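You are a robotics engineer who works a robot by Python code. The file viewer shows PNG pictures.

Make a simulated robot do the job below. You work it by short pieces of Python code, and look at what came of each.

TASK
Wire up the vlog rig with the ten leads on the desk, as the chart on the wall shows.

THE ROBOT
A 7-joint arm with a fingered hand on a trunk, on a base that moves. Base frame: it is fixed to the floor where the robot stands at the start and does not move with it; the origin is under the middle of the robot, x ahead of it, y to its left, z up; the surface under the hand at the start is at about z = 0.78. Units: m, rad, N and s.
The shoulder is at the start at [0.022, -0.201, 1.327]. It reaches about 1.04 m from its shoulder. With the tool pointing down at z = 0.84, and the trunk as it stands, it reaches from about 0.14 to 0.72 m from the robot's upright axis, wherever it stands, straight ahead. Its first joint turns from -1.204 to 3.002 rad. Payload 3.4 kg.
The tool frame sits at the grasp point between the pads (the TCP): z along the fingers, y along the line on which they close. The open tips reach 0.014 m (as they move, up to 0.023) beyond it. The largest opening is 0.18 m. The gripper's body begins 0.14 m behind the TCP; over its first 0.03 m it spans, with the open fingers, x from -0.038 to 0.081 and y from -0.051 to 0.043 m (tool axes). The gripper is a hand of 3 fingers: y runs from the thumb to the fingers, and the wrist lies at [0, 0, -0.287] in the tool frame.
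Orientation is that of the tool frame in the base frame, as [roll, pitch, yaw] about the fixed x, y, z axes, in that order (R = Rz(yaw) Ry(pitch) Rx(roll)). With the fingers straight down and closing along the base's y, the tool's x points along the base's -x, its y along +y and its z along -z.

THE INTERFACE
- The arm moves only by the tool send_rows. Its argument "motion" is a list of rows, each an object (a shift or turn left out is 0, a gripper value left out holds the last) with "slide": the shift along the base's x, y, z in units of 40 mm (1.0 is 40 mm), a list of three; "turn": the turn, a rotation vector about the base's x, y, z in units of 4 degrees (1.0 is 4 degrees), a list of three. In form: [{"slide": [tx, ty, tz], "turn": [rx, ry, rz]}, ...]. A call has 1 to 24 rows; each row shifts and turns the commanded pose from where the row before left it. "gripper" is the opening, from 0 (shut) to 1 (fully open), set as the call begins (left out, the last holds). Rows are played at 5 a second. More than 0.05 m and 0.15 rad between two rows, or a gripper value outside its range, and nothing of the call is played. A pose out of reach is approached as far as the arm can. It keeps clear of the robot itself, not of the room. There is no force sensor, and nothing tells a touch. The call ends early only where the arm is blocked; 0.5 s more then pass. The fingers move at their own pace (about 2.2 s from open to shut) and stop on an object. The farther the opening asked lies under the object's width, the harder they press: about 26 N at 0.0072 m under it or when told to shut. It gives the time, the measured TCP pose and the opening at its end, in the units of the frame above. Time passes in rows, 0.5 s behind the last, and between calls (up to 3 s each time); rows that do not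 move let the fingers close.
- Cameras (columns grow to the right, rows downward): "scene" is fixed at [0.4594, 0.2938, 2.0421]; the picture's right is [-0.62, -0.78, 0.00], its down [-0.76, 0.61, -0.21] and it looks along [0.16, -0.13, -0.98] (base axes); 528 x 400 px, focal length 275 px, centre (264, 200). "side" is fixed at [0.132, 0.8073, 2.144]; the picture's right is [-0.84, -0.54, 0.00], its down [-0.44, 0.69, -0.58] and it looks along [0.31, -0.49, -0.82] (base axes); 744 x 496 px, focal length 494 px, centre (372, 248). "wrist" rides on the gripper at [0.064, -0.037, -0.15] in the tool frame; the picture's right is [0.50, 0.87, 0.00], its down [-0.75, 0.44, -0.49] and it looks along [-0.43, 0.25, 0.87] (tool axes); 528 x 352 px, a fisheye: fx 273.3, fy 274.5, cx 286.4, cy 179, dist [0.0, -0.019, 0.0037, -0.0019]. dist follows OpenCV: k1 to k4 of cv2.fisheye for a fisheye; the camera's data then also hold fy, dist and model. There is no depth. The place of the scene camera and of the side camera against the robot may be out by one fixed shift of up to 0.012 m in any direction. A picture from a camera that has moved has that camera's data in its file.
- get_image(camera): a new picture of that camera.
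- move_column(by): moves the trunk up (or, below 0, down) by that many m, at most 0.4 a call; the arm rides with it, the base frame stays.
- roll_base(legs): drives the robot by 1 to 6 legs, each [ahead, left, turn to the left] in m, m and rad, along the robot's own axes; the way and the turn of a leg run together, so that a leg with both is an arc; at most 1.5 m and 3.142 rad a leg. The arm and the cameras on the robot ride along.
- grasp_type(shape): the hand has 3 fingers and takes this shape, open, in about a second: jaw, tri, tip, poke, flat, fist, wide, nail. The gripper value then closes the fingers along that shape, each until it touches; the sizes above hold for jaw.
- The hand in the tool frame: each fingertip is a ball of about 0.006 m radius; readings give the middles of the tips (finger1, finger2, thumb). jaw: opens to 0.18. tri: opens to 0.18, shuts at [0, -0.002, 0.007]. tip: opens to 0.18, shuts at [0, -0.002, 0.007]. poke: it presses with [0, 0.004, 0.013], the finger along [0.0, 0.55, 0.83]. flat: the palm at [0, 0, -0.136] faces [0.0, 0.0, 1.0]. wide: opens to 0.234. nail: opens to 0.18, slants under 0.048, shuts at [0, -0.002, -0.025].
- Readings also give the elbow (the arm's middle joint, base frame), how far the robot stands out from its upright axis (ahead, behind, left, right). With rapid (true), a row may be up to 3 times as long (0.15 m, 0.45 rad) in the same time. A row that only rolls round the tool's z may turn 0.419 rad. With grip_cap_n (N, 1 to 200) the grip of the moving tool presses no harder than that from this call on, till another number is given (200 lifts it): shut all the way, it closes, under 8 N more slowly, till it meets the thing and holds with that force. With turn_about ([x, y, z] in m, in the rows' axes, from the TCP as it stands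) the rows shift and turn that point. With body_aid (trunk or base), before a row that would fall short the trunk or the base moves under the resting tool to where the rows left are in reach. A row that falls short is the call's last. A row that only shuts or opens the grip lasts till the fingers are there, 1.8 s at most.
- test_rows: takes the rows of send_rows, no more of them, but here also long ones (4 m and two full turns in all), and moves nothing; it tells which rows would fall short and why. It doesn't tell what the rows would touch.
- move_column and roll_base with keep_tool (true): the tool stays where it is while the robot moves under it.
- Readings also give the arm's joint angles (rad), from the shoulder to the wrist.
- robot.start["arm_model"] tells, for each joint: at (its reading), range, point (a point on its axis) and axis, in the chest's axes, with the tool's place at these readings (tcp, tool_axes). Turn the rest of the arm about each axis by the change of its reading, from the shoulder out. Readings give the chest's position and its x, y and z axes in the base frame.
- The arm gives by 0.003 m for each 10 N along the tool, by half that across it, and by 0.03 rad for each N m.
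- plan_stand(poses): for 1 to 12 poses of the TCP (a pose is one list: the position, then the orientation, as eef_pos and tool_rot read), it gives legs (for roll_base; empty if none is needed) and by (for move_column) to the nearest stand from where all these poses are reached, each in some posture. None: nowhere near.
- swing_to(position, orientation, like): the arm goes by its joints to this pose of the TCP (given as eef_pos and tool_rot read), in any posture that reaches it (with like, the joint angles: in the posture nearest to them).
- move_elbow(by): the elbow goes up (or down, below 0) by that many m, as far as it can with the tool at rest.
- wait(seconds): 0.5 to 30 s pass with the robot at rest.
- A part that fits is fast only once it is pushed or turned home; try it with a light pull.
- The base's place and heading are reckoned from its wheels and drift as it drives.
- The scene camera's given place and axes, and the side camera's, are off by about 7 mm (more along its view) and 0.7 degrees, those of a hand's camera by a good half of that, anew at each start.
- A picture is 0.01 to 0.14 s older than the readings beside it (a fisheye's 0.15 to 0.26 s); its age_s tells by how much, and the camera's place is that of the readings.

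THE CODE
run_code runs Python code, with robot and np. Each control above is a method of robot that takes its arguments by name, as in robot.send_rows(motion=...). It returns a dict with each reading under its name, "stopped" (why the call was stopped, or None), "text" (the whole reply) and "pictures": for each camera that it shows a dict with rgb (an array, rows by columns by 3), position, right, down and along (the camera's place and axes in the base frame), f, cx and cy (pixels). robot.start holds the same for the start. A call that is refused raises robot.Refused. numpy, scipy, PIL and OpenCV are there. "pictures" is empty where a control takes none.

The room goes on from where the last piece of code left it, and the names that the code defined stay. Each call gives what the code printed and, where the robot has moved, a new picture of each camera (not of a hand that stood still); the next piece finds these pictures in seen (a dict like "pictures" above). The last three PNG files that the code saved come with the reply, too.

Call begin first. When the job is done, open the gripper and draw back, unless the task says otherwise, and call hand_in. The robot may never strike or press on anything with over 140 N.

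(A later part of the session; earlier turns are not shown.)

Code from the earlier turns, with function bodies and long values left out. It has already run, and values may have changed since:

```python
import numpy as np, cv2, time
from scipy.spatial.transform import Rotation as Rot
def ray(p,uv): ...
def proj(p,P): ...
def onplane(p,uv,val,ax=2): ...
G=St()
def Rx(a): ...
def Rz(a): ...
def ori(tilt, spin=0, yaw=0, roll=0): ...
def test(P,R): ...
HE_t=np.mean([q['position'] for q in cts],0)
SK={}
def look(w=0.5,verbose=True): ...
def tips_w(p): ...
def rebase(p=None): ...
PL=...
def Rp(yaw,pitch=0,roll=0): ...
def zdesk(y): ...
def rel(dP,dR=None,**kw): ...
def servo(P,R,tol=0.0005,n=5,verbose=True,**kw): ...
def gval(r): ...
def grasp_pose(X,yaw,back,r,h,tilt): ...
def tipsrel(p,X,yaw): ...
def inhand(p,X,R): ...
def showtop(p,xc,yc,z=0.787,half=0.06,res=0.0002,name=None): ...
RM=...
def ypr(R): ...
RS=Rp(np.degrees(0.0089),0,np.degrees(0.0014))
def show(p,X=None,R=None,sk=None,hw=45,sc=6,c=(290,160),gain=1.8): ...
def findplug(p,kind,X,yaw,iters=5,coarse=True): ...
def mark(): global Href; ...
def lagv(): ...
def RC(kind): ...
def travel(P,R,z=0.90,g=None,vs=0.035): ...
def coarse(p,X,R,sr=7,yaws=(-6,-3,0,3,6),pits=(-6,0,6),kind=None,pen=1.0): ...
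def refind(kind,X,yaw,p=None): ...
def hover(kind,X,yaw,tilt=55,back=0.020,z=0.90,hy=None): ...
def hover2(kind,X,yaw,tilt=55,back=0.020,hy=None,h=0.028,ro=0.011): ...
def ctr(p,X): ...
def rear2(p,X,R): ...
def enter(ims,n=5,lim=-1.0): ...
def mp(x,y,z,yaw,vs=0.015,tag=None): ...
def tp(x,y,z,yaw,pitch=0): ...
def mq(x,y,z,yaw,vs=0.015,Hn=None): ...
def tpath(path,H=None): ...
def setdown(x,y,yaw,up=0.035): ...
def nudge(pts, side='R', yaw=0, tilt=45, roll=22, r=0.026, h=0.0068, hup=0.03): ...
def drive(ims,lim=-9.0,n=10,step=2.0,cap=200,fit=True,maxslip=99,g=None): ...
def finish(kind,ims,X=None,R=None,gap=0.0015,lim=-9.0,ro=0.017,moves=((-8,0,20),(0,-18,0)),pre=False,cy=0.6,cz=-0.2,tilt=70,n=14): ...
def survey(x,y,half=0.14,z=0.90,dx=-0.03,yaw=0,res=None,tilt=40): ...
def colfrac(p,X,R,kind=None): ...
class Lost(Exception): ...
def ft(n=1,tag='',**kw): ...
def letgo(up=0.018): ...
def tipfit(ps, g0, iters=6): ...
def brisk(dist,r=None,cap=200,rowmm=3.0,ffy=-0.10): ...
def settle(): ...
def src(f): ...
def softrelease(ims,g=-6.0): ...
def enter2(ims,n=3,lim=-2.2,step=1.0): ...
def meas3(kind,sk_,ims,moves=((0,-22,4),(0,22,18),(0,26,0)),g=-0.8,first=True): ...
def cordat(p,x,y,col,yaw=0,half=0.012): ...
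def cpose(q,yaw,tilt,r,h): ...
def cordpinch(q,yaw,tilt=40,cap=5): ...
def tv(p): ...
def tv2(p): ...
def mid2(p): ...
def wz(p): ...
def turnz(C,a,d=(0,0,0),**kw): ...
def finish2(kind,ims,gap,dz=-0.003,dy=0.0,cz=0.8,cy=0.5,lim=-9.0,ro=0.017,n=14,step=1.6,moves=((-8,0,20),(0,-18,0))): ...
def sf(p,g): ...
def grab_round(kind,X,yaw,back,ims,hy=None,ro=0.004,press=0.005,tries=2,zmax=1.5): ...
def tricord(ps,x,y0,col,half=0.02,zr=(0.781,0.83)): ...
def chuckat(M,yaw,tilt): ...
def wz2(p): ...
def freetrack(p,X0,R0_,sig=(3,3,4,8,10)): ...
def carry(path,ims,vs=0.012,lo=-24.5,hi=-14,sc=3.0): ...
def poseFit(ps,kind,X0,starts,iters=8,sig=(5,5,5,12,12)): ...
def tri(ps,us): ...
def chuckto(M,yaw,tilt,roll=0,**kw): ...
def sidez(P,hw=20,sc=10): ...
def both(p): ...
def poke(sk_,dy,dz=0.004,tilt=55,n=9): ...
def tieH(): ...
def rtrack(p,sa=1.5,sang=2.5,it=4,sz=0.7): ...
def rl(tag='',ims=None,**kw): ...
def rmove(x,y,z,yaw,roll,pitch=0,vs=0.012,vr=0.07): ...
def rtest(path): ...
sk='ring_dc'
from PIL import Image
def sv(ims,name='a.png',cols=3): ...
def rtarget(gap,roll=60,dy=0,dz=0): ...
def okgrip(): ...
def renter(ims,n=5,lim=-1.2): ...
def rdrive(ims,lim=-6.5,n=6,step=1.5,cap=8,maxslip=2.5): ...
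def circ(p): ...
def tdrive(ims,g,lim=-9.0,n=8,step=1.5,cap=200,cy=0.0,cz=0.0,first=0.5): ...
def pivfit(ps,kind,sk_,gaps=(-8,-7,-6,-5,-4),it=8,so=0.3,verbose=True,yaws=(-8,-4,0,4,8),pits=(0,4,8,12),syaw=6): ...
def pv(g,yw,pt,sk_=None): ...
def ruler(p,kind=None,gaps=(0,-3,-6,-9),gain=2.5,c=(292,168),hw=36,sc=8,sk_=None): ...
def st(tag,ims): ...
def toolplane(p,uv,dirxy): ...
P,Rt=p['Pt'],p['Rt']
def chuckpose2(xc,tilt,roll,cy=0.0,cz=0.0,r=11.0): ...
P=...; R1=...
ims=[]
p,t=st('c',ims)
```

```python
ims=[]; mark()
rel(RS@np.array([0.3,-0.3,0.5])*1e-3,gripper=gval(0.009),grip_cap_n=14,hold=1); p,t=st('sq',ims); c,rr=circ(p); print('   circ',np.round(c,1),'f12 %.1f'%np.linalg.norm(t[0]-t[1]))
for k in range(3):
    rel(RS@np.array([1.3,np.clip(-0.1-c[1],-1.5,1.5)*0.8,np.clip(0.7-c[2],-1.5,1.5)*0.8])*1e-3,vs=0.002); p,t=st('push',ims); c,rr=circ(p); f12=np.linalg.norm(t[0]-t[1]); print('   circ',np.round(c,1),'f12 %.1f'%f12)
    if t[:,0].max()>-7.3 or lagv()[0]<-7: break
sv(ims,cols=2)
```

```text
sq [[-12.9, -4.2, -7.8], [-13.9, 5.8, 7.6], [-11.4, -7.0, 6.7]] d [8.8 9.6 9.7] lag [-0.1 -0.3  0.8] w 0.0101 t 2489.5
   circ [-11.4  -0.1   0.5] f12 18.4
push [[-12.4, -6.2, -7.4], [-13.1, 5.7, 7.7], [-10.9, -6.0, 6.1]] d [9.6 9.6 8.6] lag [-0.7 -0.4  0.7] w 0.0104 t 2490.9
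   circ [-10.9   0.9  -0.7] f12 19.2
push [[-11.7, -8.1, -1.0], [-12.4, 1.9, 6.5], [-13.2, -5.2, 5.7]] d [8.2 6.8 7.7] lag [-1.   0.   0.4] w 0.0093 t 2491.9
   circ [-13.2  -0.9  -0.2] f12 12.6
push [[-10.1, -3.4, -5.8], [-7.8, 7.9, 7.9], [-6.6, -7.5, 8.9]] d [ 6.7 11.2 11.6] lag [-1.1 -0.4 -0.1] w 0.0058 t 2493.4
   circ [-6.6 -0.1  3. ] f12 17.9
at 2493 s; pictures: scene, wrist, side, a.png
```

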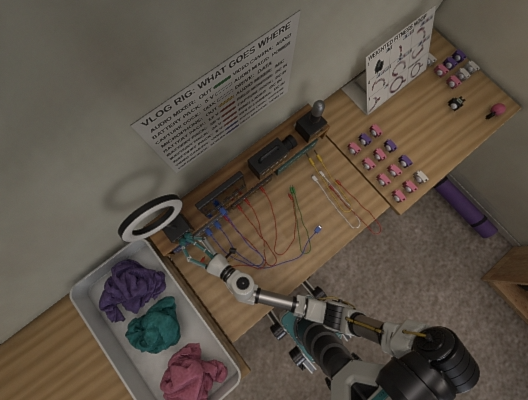

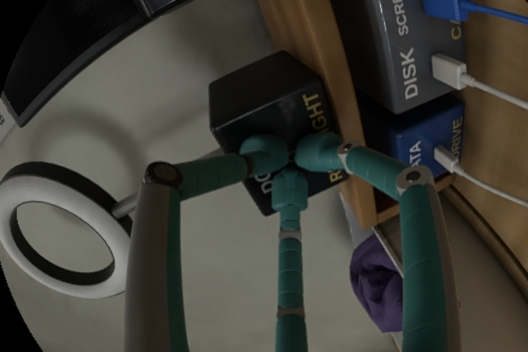

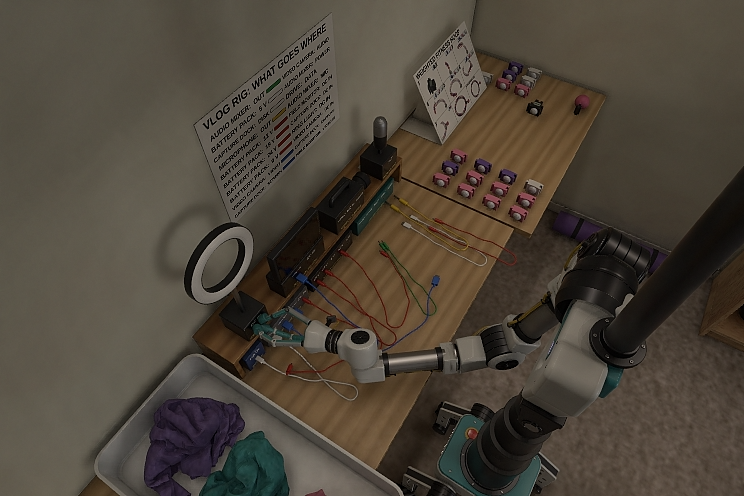

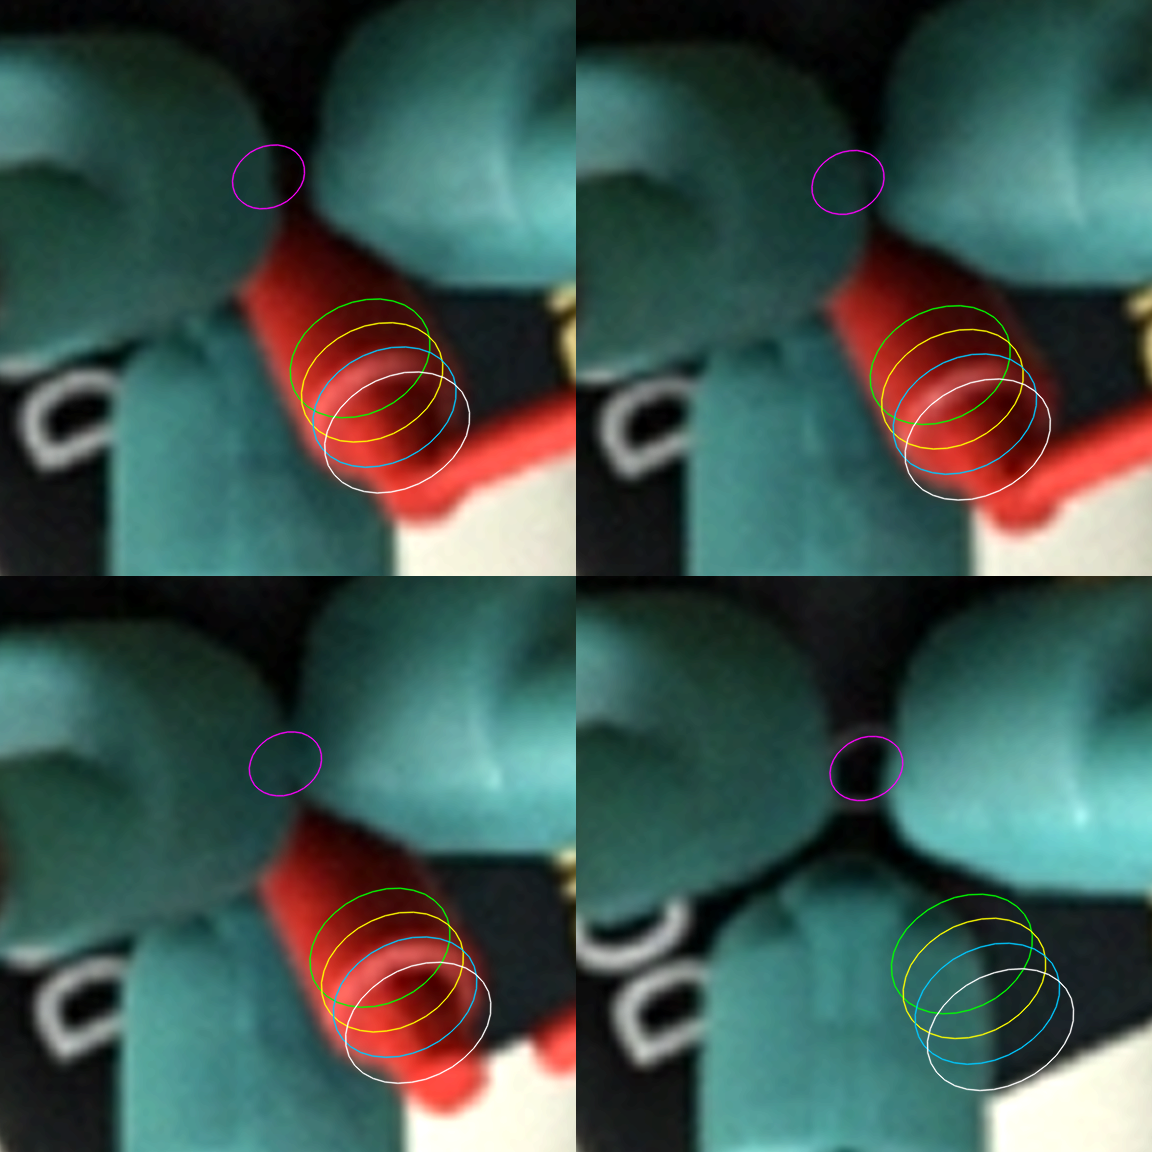

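```python
rel(RS@np.array([-0.03,0,0.0]),vs=0.012,gripper=gval(0.017),grip_cap_n=200); p=look(0.5,False); rebase()
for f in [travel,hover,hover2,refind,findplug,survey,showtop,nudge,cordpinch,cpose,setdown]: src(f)
```

```text
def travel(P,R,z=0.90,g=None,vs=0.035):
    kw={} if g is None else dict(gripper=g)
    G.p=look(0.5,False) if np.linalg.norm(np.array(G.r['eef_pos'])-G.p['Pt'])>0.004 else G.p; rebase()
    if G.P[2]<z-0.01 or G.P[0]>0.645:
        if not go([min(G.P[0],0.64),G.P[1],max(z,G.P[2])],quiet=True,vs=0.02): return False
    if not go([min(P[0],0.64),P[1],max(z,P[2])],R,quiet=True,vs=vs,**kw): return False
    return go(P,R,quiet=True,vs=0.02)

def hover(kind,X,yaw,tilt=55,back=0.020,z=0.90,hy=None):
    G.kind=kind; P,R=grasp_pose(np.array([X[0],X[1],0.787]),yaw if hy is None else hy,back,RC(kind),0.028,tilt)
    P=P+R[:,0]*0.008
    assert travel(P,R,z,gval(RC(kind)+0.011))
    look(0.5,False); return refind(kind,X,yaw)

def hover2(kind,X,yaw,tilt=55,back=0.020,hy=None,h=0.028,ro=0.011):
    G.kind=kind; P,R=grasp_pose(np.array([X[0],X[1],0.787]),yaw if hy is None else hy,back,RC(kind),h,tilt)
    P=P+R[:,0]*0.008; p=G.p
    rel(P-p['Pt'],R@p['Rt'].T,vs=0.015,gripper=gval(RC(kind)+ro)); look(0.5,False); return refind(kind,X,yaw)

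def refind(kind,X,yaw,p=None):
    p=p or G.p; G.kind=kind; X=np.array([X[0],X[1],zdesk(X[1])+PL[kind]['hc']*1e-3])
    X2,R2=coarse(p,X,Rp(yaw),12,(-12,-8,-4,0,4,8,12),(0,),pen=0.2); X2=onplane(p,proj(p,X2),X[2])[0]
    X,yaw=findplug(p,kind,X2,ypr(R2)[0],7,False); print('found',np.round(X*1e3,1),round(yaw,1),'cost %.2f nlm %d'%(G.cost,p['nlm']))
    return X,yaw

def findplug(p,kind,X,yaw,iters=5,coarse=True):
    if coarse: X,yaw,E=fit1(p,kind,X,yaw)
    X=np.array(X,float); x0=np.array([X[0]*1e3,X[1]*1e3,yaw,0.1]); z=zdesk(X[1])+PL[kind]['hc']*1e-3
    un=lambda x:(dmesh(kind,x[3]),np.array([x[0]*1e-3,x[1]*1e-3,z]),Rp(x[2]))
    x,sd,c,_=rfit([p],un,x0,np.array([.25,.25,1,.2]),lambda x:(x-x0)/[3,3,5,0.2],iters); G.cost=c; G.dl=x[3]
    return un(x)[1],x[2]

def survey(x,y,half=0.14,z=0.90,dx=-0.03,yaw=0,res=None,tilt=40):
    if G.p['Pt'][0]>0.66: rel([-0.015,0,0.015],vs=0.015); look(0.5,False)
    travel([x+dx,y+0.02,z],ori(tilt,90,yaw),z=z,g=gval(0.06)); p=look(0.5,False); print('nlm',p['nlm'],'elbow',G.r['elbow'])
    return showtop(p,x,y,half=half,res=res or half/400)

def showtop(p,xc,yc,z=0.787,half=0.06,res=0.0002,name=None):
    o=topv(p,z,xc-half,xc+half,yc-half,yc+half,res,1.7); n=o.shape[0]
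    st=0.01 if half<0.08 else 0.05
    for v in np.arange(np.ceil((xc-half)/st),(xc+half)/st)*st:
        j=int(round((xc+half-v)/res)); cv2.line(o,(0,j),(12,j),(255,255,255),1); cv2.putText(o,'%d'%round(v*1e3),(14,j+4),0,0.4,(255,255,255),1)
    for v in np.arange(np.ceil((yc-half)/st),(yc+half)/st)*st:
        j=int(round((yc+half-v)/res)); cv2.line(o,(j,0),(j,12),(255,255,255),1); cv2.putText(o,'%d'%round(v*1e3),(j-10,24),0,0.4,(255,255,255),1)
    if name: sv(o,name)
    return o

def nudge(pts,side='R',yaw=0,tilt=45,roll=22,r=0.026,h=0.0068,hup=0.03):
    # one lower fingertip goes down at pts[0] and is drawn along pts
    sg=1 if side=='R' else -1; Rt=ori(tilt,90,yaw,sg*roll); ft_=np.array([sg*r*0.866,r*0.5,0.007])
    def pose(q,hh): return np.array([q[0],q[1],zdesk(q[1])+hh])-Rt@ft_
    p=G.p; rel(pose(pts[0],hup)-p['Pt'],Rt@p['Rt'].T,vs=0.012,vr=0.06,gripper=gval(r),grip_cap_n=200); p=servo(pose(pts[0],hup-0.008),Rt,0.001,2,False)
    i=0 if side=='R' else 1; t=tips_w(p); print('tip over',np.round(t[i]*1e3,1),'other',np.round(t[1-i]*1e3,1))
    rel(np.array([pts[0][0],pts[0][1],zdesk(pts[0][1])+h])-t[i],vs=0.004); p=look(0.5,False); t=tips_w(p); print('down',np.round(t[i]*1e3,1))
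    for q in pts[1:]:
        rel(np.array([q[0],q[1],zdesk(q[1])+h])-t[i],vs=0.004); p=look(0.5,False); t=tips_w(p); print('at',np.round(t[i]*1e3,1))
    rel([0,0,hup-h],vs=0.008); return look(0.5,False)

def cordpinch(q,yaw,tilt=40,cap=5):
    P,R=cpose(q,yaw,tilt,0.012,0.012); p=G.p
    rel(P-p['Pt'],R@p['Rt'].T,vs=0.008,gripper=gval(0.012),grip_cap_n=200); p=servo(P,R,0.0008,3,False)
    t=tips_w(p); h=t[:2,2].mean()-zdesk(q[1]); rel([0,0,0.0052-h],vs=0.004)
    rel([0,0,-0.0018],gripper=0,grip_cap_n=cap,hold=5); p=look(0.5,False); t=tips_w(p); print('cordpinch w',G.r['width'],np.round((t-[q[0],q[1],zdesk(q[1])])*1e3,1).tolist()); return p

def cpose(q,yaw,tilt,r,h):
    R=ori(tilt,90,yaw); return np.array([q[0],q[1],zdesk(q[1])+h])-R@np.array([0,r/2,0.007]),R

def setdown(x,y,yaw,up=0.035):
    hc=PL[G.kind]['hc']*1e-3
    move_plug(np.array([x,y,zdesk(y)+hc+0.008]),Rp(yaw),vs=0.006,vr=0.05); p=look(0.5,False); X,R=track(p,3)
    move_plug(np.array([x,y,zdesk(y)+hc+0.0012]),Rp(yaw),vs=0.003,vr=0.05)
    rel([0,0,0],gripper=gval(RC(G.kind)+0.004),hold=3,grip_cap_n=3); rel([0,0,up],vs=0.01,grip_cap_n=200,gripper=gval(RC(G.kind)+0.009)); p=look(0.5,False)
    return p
at 2495 s; pictures: scene, wrist, side
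```

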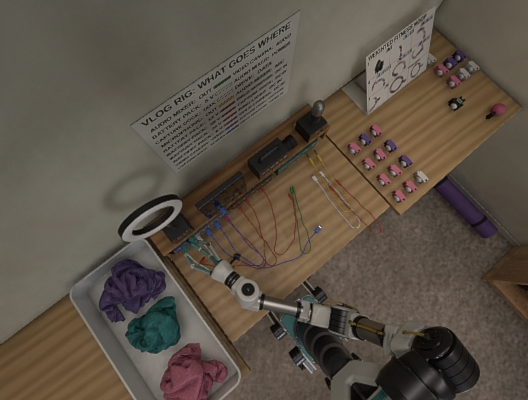

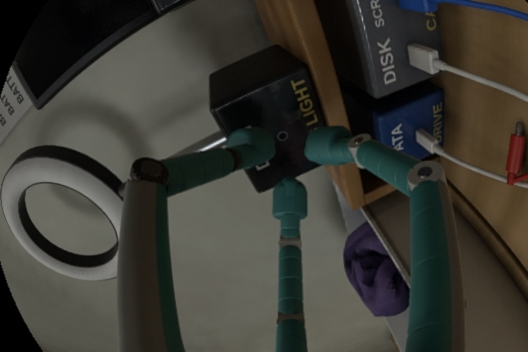

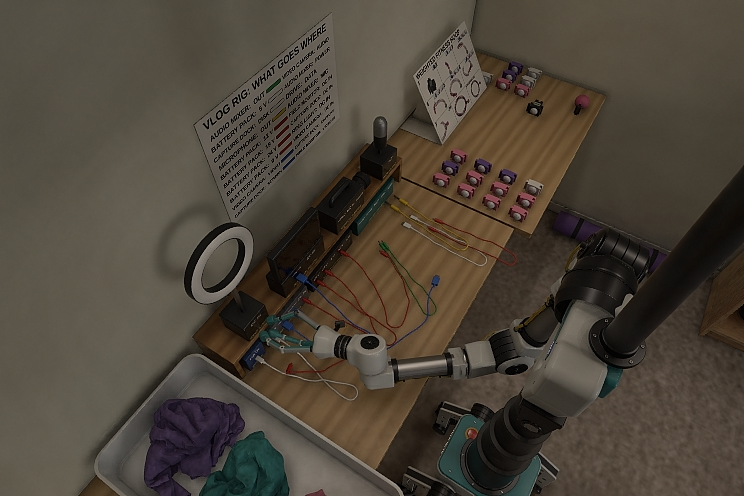

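```python
_sv_list=sv
def sv(ims,name='a.png',cols=3):
    if isinstance(ims,np.ndarray): ims=[ims]
    _sv_list(ims,name,cols)
rel([-0.05,0,0],vs=0.015); look(0.5,False)
o=survey(0.60,0.48,half=0.11,z=0.88,dx=-0.04); sv(o); Image.fromarray(G.p['rgb']).resize((1056,704),Image.LANCZOS).save('b.png')
```

```text
nlm 8 elbow [0.1734, 0.2155, 0.994]
at 2500 s; pictures: scene, wrist, side, a.png, b.png
```

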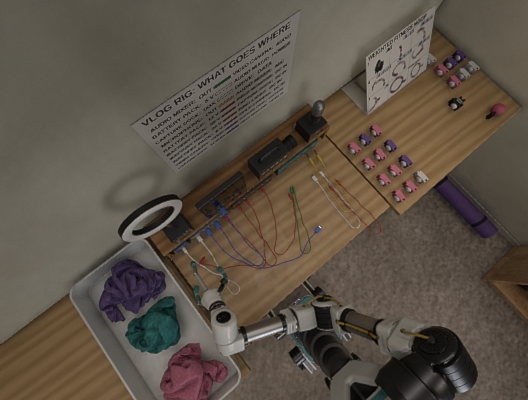

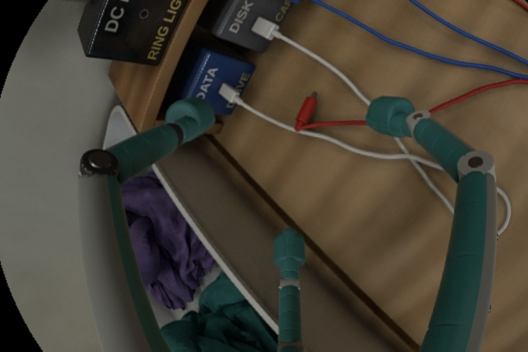

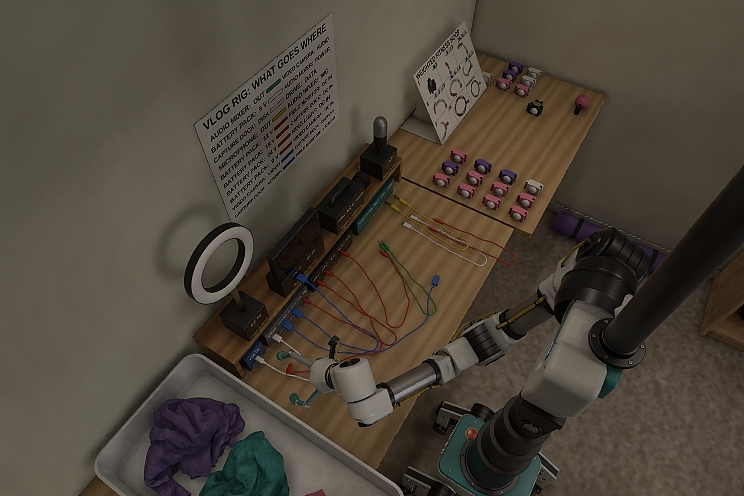

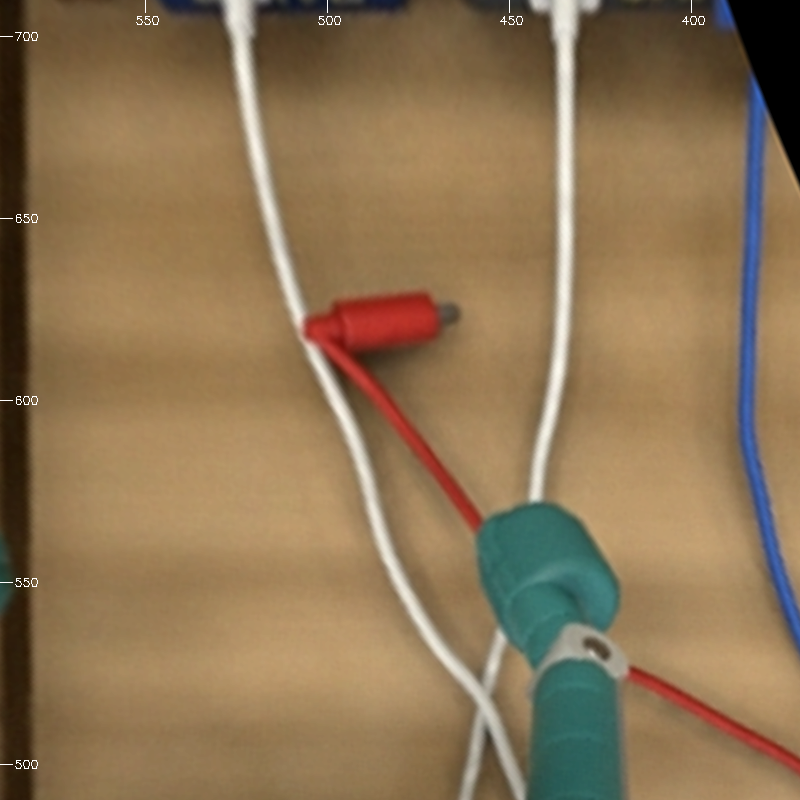

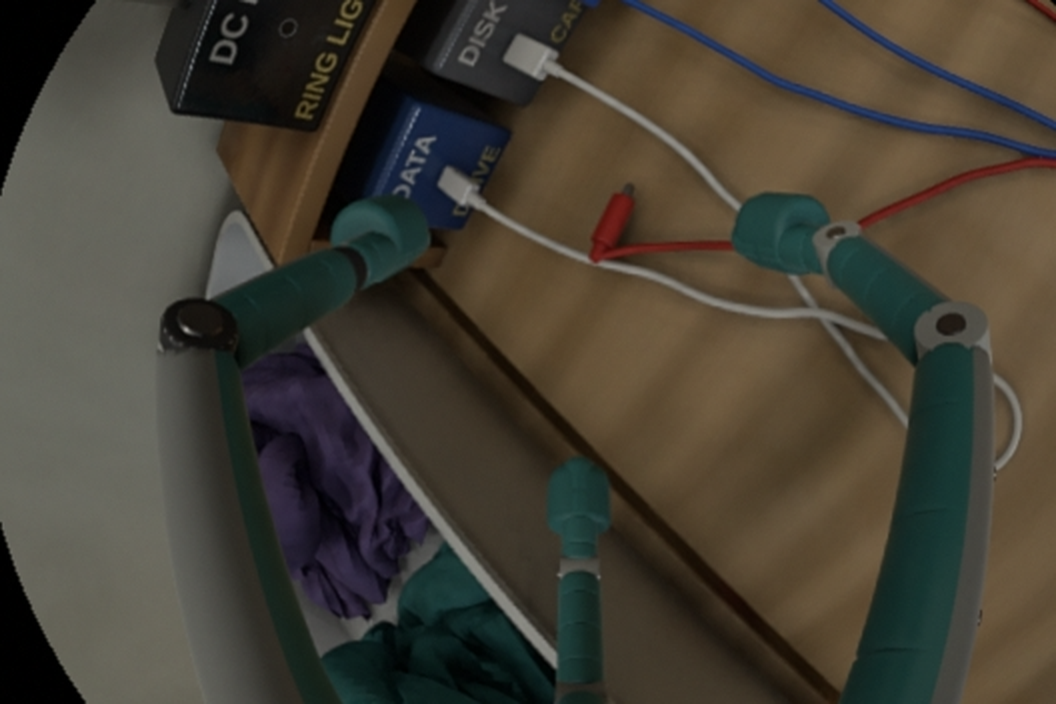

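```python
def fray(c,uv):
    d=np.array(c['along'])+np.array(c['right'])*(uv[0]-c['cx'])/c['f']+np.array(c['down'])*(uv[1]-c['cy'])/c['f']; return d/np.linalg.norm(d)
def plane(o,d1,d2): n=np.cross(d1,d2); n/=np.linalg.norm(n); return n,n@o
s=seen['side']; n1,k1=plane(np.array(s['position']),fray(s,(213,361)),fray(s,(392,483)))
p=G.p; d=ray(p,np.array([[168,186],[262,310.]])); n2,k2=plane(p['position'],d[0],d[1])
for x in(0.4,0.5,0.6,0.7):
    yz=np.linalg.solve(np.array([n1[1:],n2[1:]]),[k1-n1[0]*x,k2-n2[0]*x]); print(x,np.round(yz,3))
G.kind='dc'; X,yaw=refind('dc',[0.624,0.470],-85); Xp,yp=X,yaw
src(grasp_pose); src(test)
for tilt,hy in[(20,-70),(25,-60),(15,-80)]:
    P,R=grasp_pose(X,hy,0.014,RC('dc'),0.02,tilt); print(tilt,hy,np.round(P-R[:,2]*0.287,3)); print(robot.test_rows(motion=[{'slide':((P-p['Pt'])/0.04).tolist(),'turn':(Rot.from_matrix(R@p['Rt'].T).as_rotvec()/np.radians(4)).tolist()}])['text'].split('\n')[0][:200])
```

```text
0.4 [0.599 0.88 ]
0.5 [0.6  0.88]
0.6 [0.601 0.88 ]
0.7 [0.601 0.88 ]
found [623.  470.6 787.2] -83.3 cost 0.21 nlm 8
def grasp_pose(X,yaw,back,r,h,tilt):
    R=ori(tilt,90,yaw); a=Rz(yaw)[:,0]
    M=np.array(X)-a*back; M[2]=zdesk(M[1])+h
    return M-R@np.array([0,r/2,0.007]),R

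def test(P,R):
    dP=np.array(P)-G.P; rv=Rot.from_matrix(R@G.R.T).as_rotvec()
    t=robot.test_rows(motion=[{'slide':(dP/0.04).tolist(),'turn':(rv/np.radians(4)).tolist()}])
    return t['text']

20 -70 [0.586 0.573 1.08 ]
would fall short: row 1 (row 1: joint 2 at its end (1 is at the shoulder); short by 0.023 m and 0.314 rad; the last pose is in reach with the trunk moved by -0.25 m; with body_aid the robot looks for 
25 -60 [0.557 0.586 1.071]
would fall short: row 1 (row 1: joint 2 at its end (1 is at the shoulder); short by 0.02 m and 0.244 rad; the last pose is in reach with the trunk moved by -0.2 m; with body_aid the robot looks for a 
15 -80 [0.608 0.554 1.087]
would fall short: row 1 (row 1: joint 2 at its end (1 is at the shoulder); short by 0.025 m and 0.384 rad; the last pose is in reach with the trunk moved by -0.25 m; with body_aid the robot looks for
at 2500 s; pictures: scene, wrist, side
```

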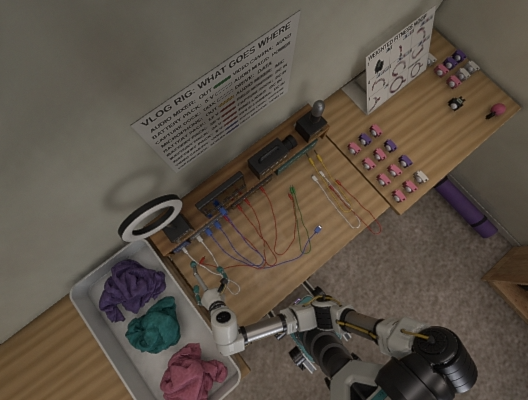

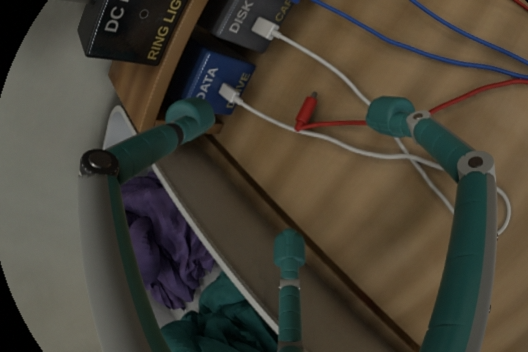

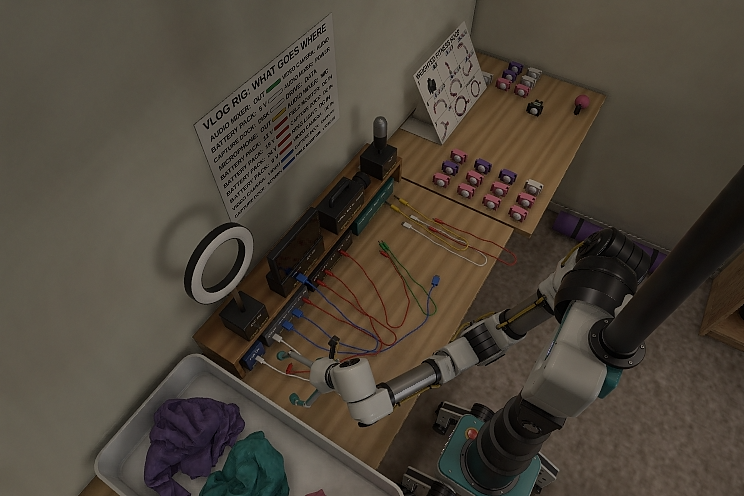

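```python
p=nudge([(0.606,0.474),(0.611,0.482),(0.628,0.481),(0.644,0.478)],side='R',roll=35,r=0.022,hup=0.035)
rel([-0.03,0.0,0.03],vs=0.012,gripper=gval(0.04)); p=look(0.5,False)
sv(showtop(p,0.63,0.48,half=0.07,res=0.0002)); Image.fromarray(G.p['rgb']).resize((1056,704),Image.LANCZOS).save('b.png')
```

```text
tip over [606.9 474.1 808. ] other [606.  505.8 830.7]
down [604.5 473.9 792. ]
at [612.1 480.7 790.3]
at [626.2 484.6 789.3]
at [643.3 476.5 789.5]
at 2518 s; pictures: scene, wrist, side, a.png, b.png
```

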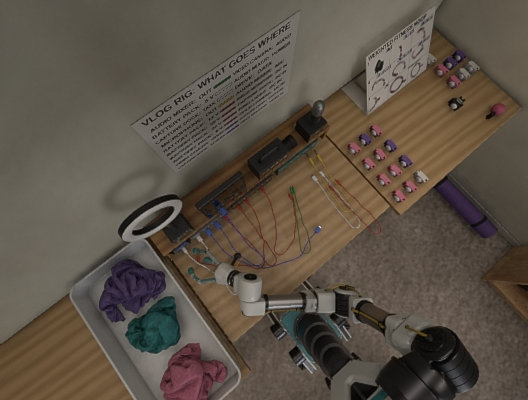

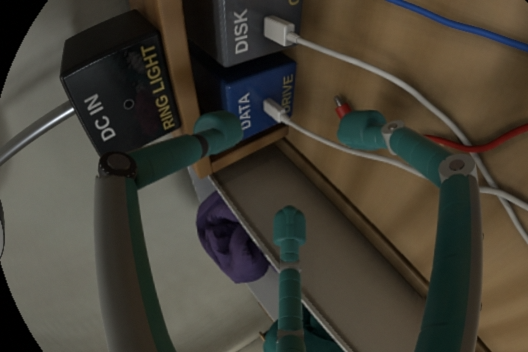

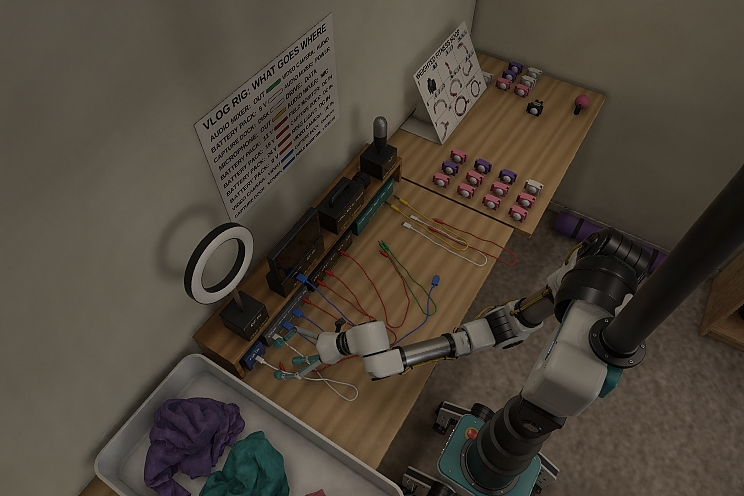

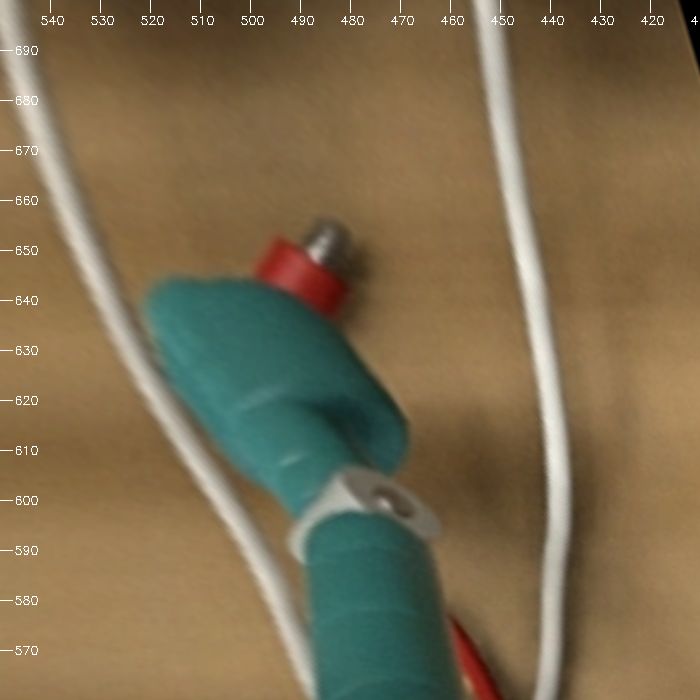

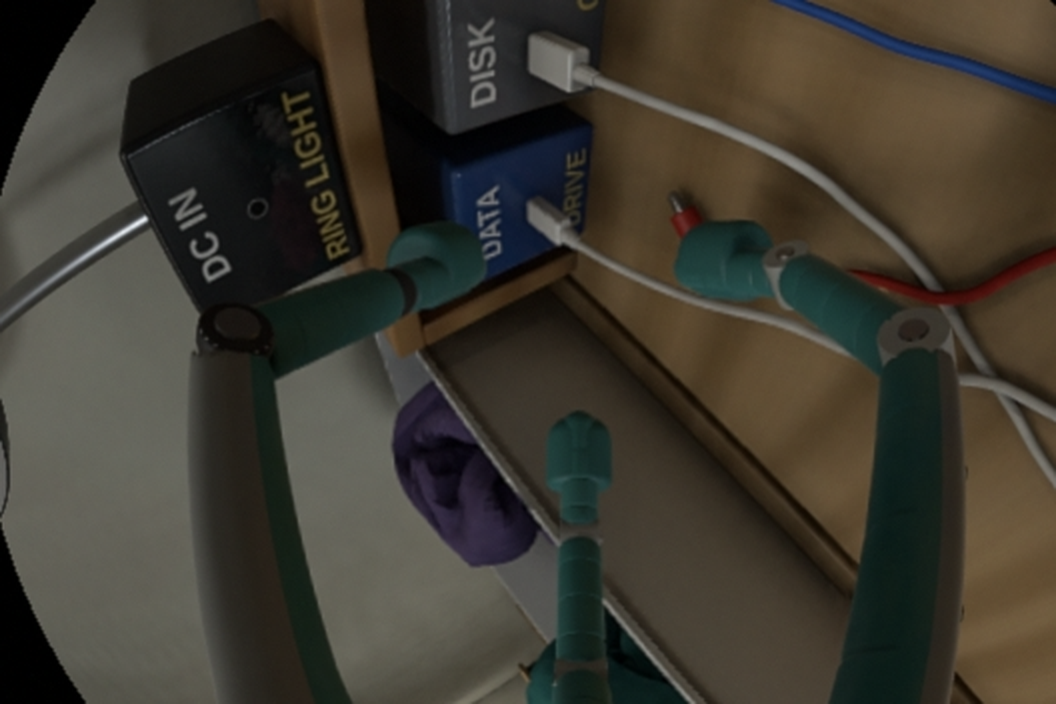

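```python
X,yaw=hover2('dc',np.array([0.646,0.488,0.787]),-28,hy=-10,h=0.035,ro=0.014); p=G.p
sv([showtop(p,0.63,0.48,half=0.06,res=0.0002),show(p,X,Rp(yaw),c=ctr(p,X))])
```

```text
found [647.1 487.3 787.2] -32.6 cost 0.42 nlm 9
at 2520 s; pictures: scene, wrist, side, a.png
```

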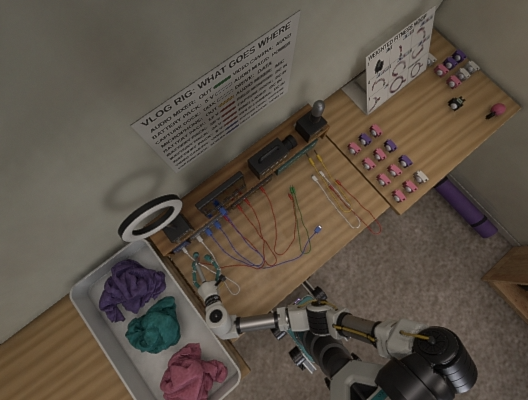

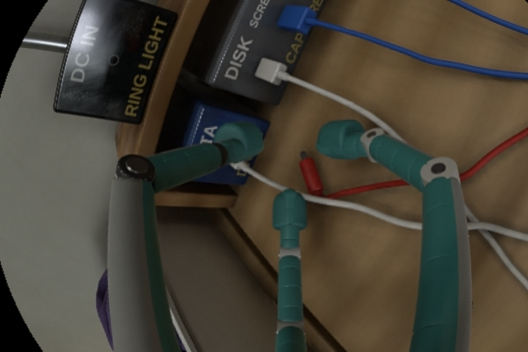

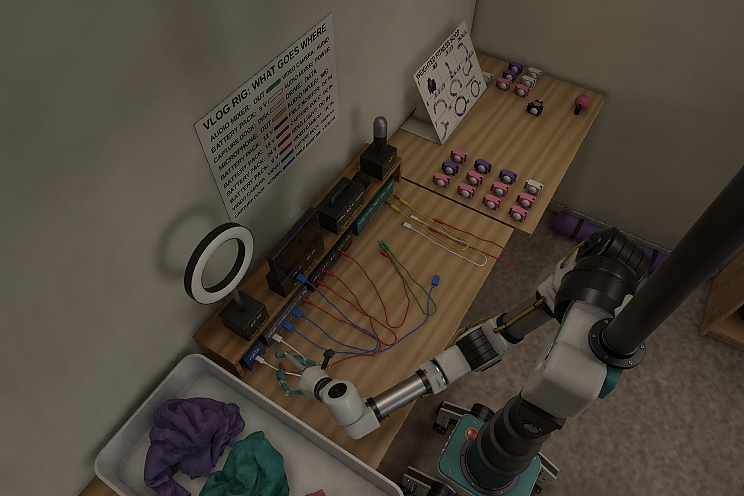

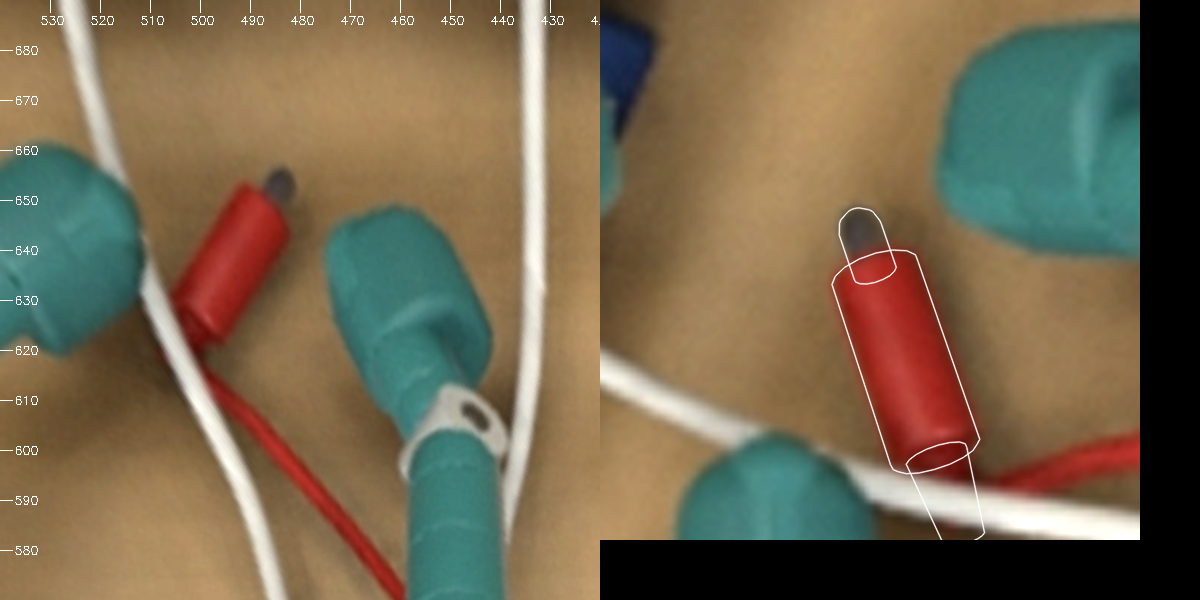

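```python
s=SRC['pinch'] if 'SRC' in globals() and 'pinch' in SRC else None
def pinchf(kind,X,yaw,back=0.020,pre=0.0,tilt=55,cap=3,rfin=None,press=0.005,ims=None,hy=None,ro=0.0035):
    G.kind=kind; rc=RC(kind); rfin=rfin or rc-0.001; G.dl=G.dl0=0
    dyw=0 if hy is None else hy-yaw
    def desc(X,yaw,h,tol,n,bk,vs=0.008):
        M=X-Rz(yaw)[:,0]*bk+Rz(yaw)[:,1]*0.0005; P,R=grasp_pose(M,yaw+dyw,0,rc,h,tilt); p=G.p
        rel(P-p['Pt'],R@p['Rt'].T,vs=vs); return servo(P,R,tol,n,False)
    rel([0,0,0],gripper=gval(rc+ro),grip_cap_n=200)
    p=desc(X,yaw,0.019,0.0015,2,pre); p=desc(X,yaw,0.0095,0.001,2,pre)
    if ims is not None: ims.append(show(p,X,Rp(yaw)))
    p=desc(X,yaw,0.0095,0.0008,3,back,vs=0.004); X,yaw=findplug(p,kind,X,yaw,coarse=False); print('down',tipsrel(p,X,yaw))
    if ims is not None: ims.append(show(p,X,Rp(yaw)))
    return p,X,yaw
def shutp(kind,X,yaw,cap=3,rfin=None,press=0.005,ims=None):
    rc=RC(kind); rfin=rfin or rc-0.001; p=G.p
    P=p['Pt'].copy(); P0=G.P.copy(); e=(Rp(yaw).T@(p['Pt']+p['Rt']@np.array([0,rc/2,0.007])-X))
    cor=Rp(yaw)@np.array([0,np.clip(0.0005-e[1],-0.002,0.002),0])+[0,0,np.clip(0.0095-PL[kind]['hc']*1e-3-e[2],-0.002,0.002)]
    rel(cor+[0,0,-press*0.6],gripper=gval(rc+0.002),hold=1,grip_cap_n=cap)
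    rel([0,0,-press*0.4],gripper=gval(rfin),hold=6)
    p=look(0.5,False)
    X2,R2=coarse(p,X,Rp(yaw),5,(-6,-3,0,3,6,9,12),(0,)); X2=onplane(p,proj(p,X2),X[2])[0]
    Xf,yf=findplug(p,kind,X2,ypr(R2)[0],coarse=False); tr=np.array(tipsrel(p,Xf,yf)); print('shut',G.r['width'],tr.tolist(),np.round((Xf-X)@Rp(yaw)*1e3,2),round(yf-yaw,1),'lag',np.round((p['Pt']-P-G.P+P0)*1e3,1))
    if ims is not None: ims.append(show(p,Xf,Rp(yf)))
    G.H=inhand(p,Xf,Rp(yf)); G.ft=[[],[],[]]; G.tz=0.3 if RM[kind]['rnd'] else 0.8; G.ty=0.8; G.sy=0.3; G.sz=1.0; G.tr=tr
    return Xf,yf
ims=[]; p,X,yaw=pinchf('dc',X,yaw,back=0.019,pre=0.0,hy=-18,ims=ims); sv(ims)
```

```text
down [[-16.8, -13.2, 2.3], [-24.6, 13.9, 2.9], [-7.7, 2.9, 22.3]]
at 2532 s; pictures: scene, wrist, side, a.png
```

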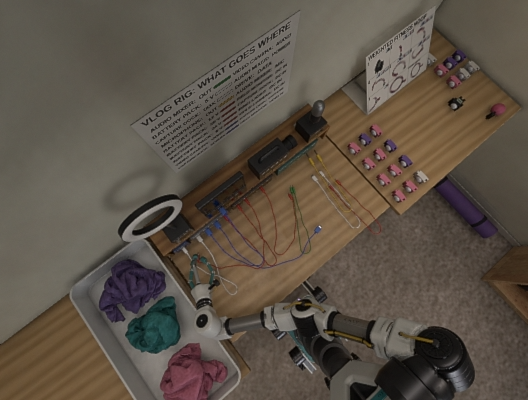

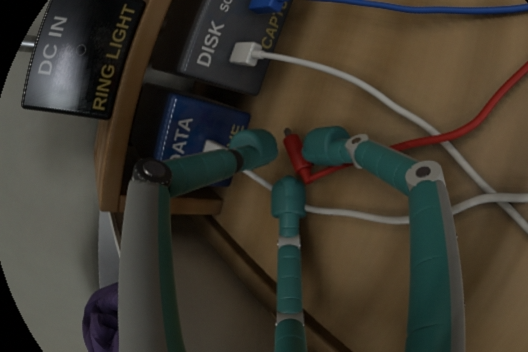

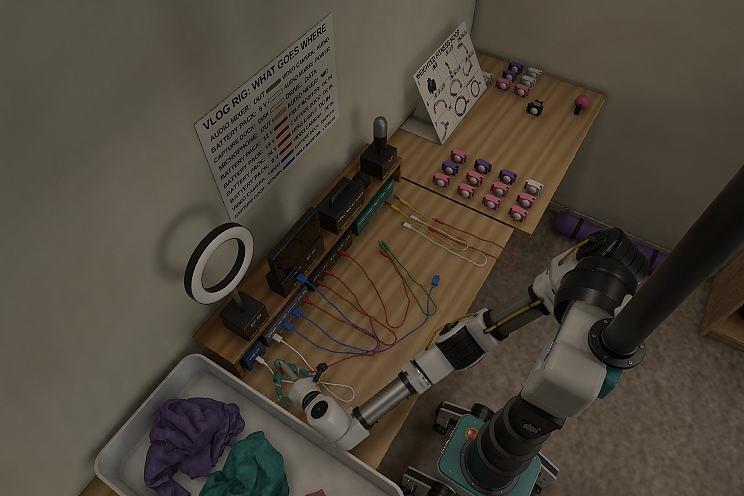

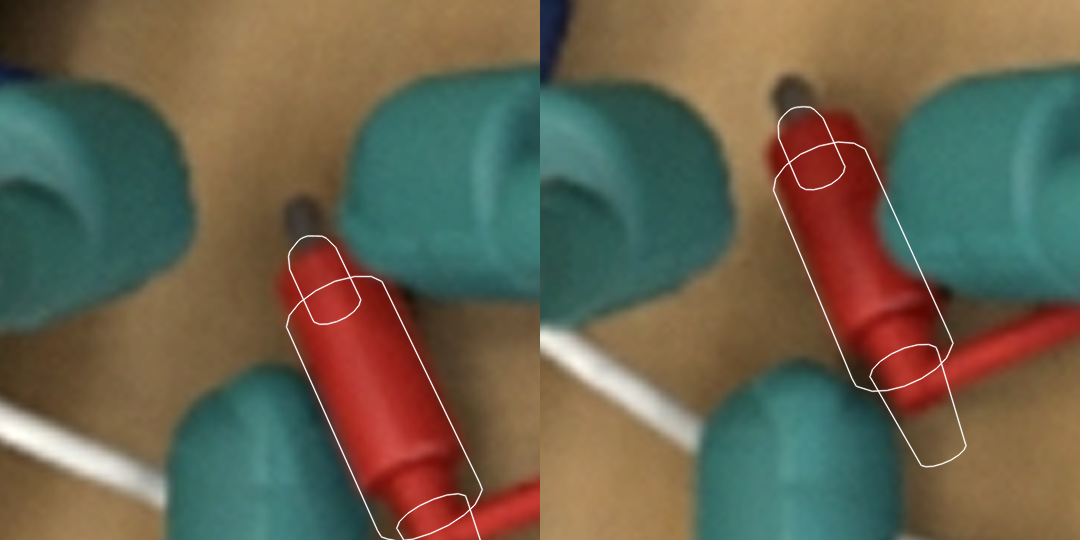

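```python
p=G.p; X2,y2=refind('dc',X+Rp(yaw)[:,0]*0.006,yaw); print(tipsrel(p,X2,y2),np.round((tips_w(p)[:,2]-zdesk(0.5))*1e3,1))
sv([show(p,X2,Rp(y2)),showtop(p,0.63,0.49,half=0.054,res=0.0002)]); Image.fromarray(G.p['rgb']).resize((1056,704),Image.LANCZOS).save('b.png')
```

```text
found [650.3 483.8 787.2] -35.6 cost 0.17 nlm 9
[[-20.8, -13.0, 2.3], [-29.2, 14.0, 2.9], [-12.0, 3.3, 22.3]] [ 7.5  8.2 27.6]
at 2532 s; pictures: a.png, b.png
```

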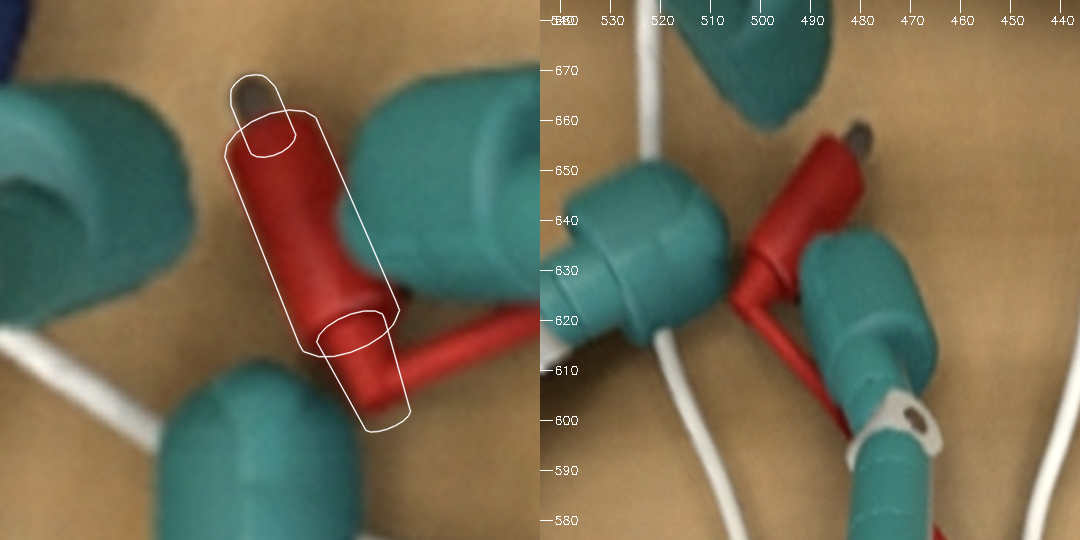

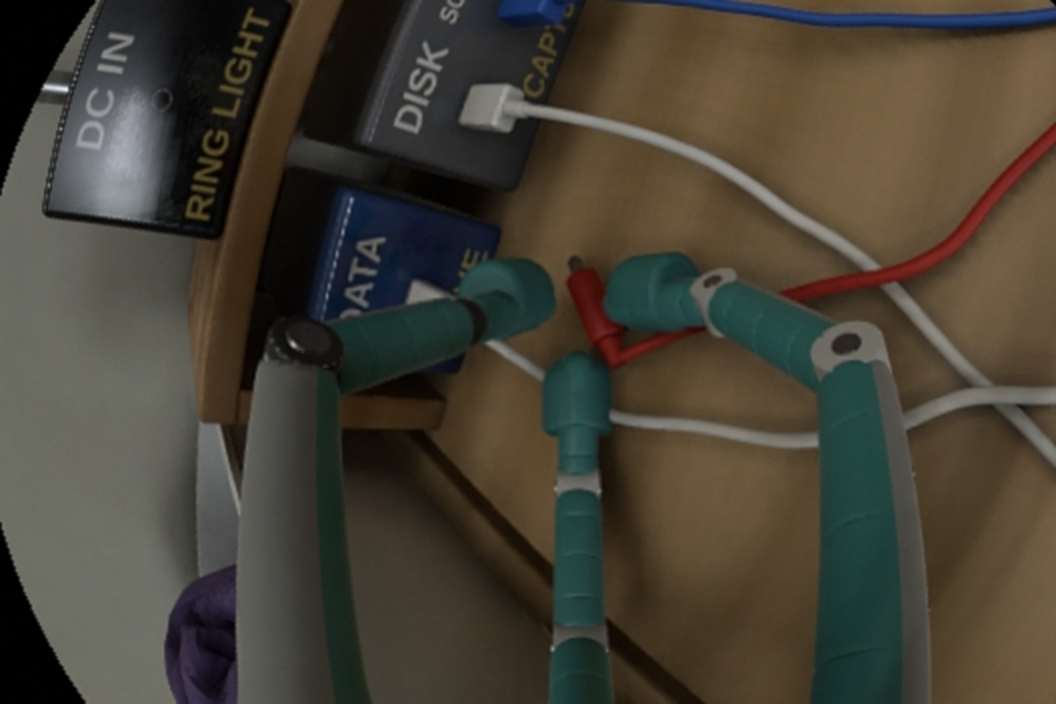

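```python
X,yaw=X2,y2
rel(Rp(yaw)@np.array([0.005,0,0]),vs=0.003); rel(Rp(yaw)@np.array([0,-0.009,0]),vs=0.002); rel(Rp(yaw)@np.array([0,0.002,0]),vs=0.002); p=look(0.5,False)
X,yaw=refind('dc',X,-22); print(tipsrel(p,X,yaw))
sv([show(p,X,Rp(yaw)),showtop(p,0.63,0.49,half=0.054,res=0.0002)])
```

```text
found [647.8 478.7 787.2] -29.3 cost 0.17 nlm 10
[[-18.4, -14.0, 3.6], [-23.6, 12.2, 3.7], [-7.9, 1.3, 23.6]]
at 2537 s; pictures: scene, wrist, side, a.png
```

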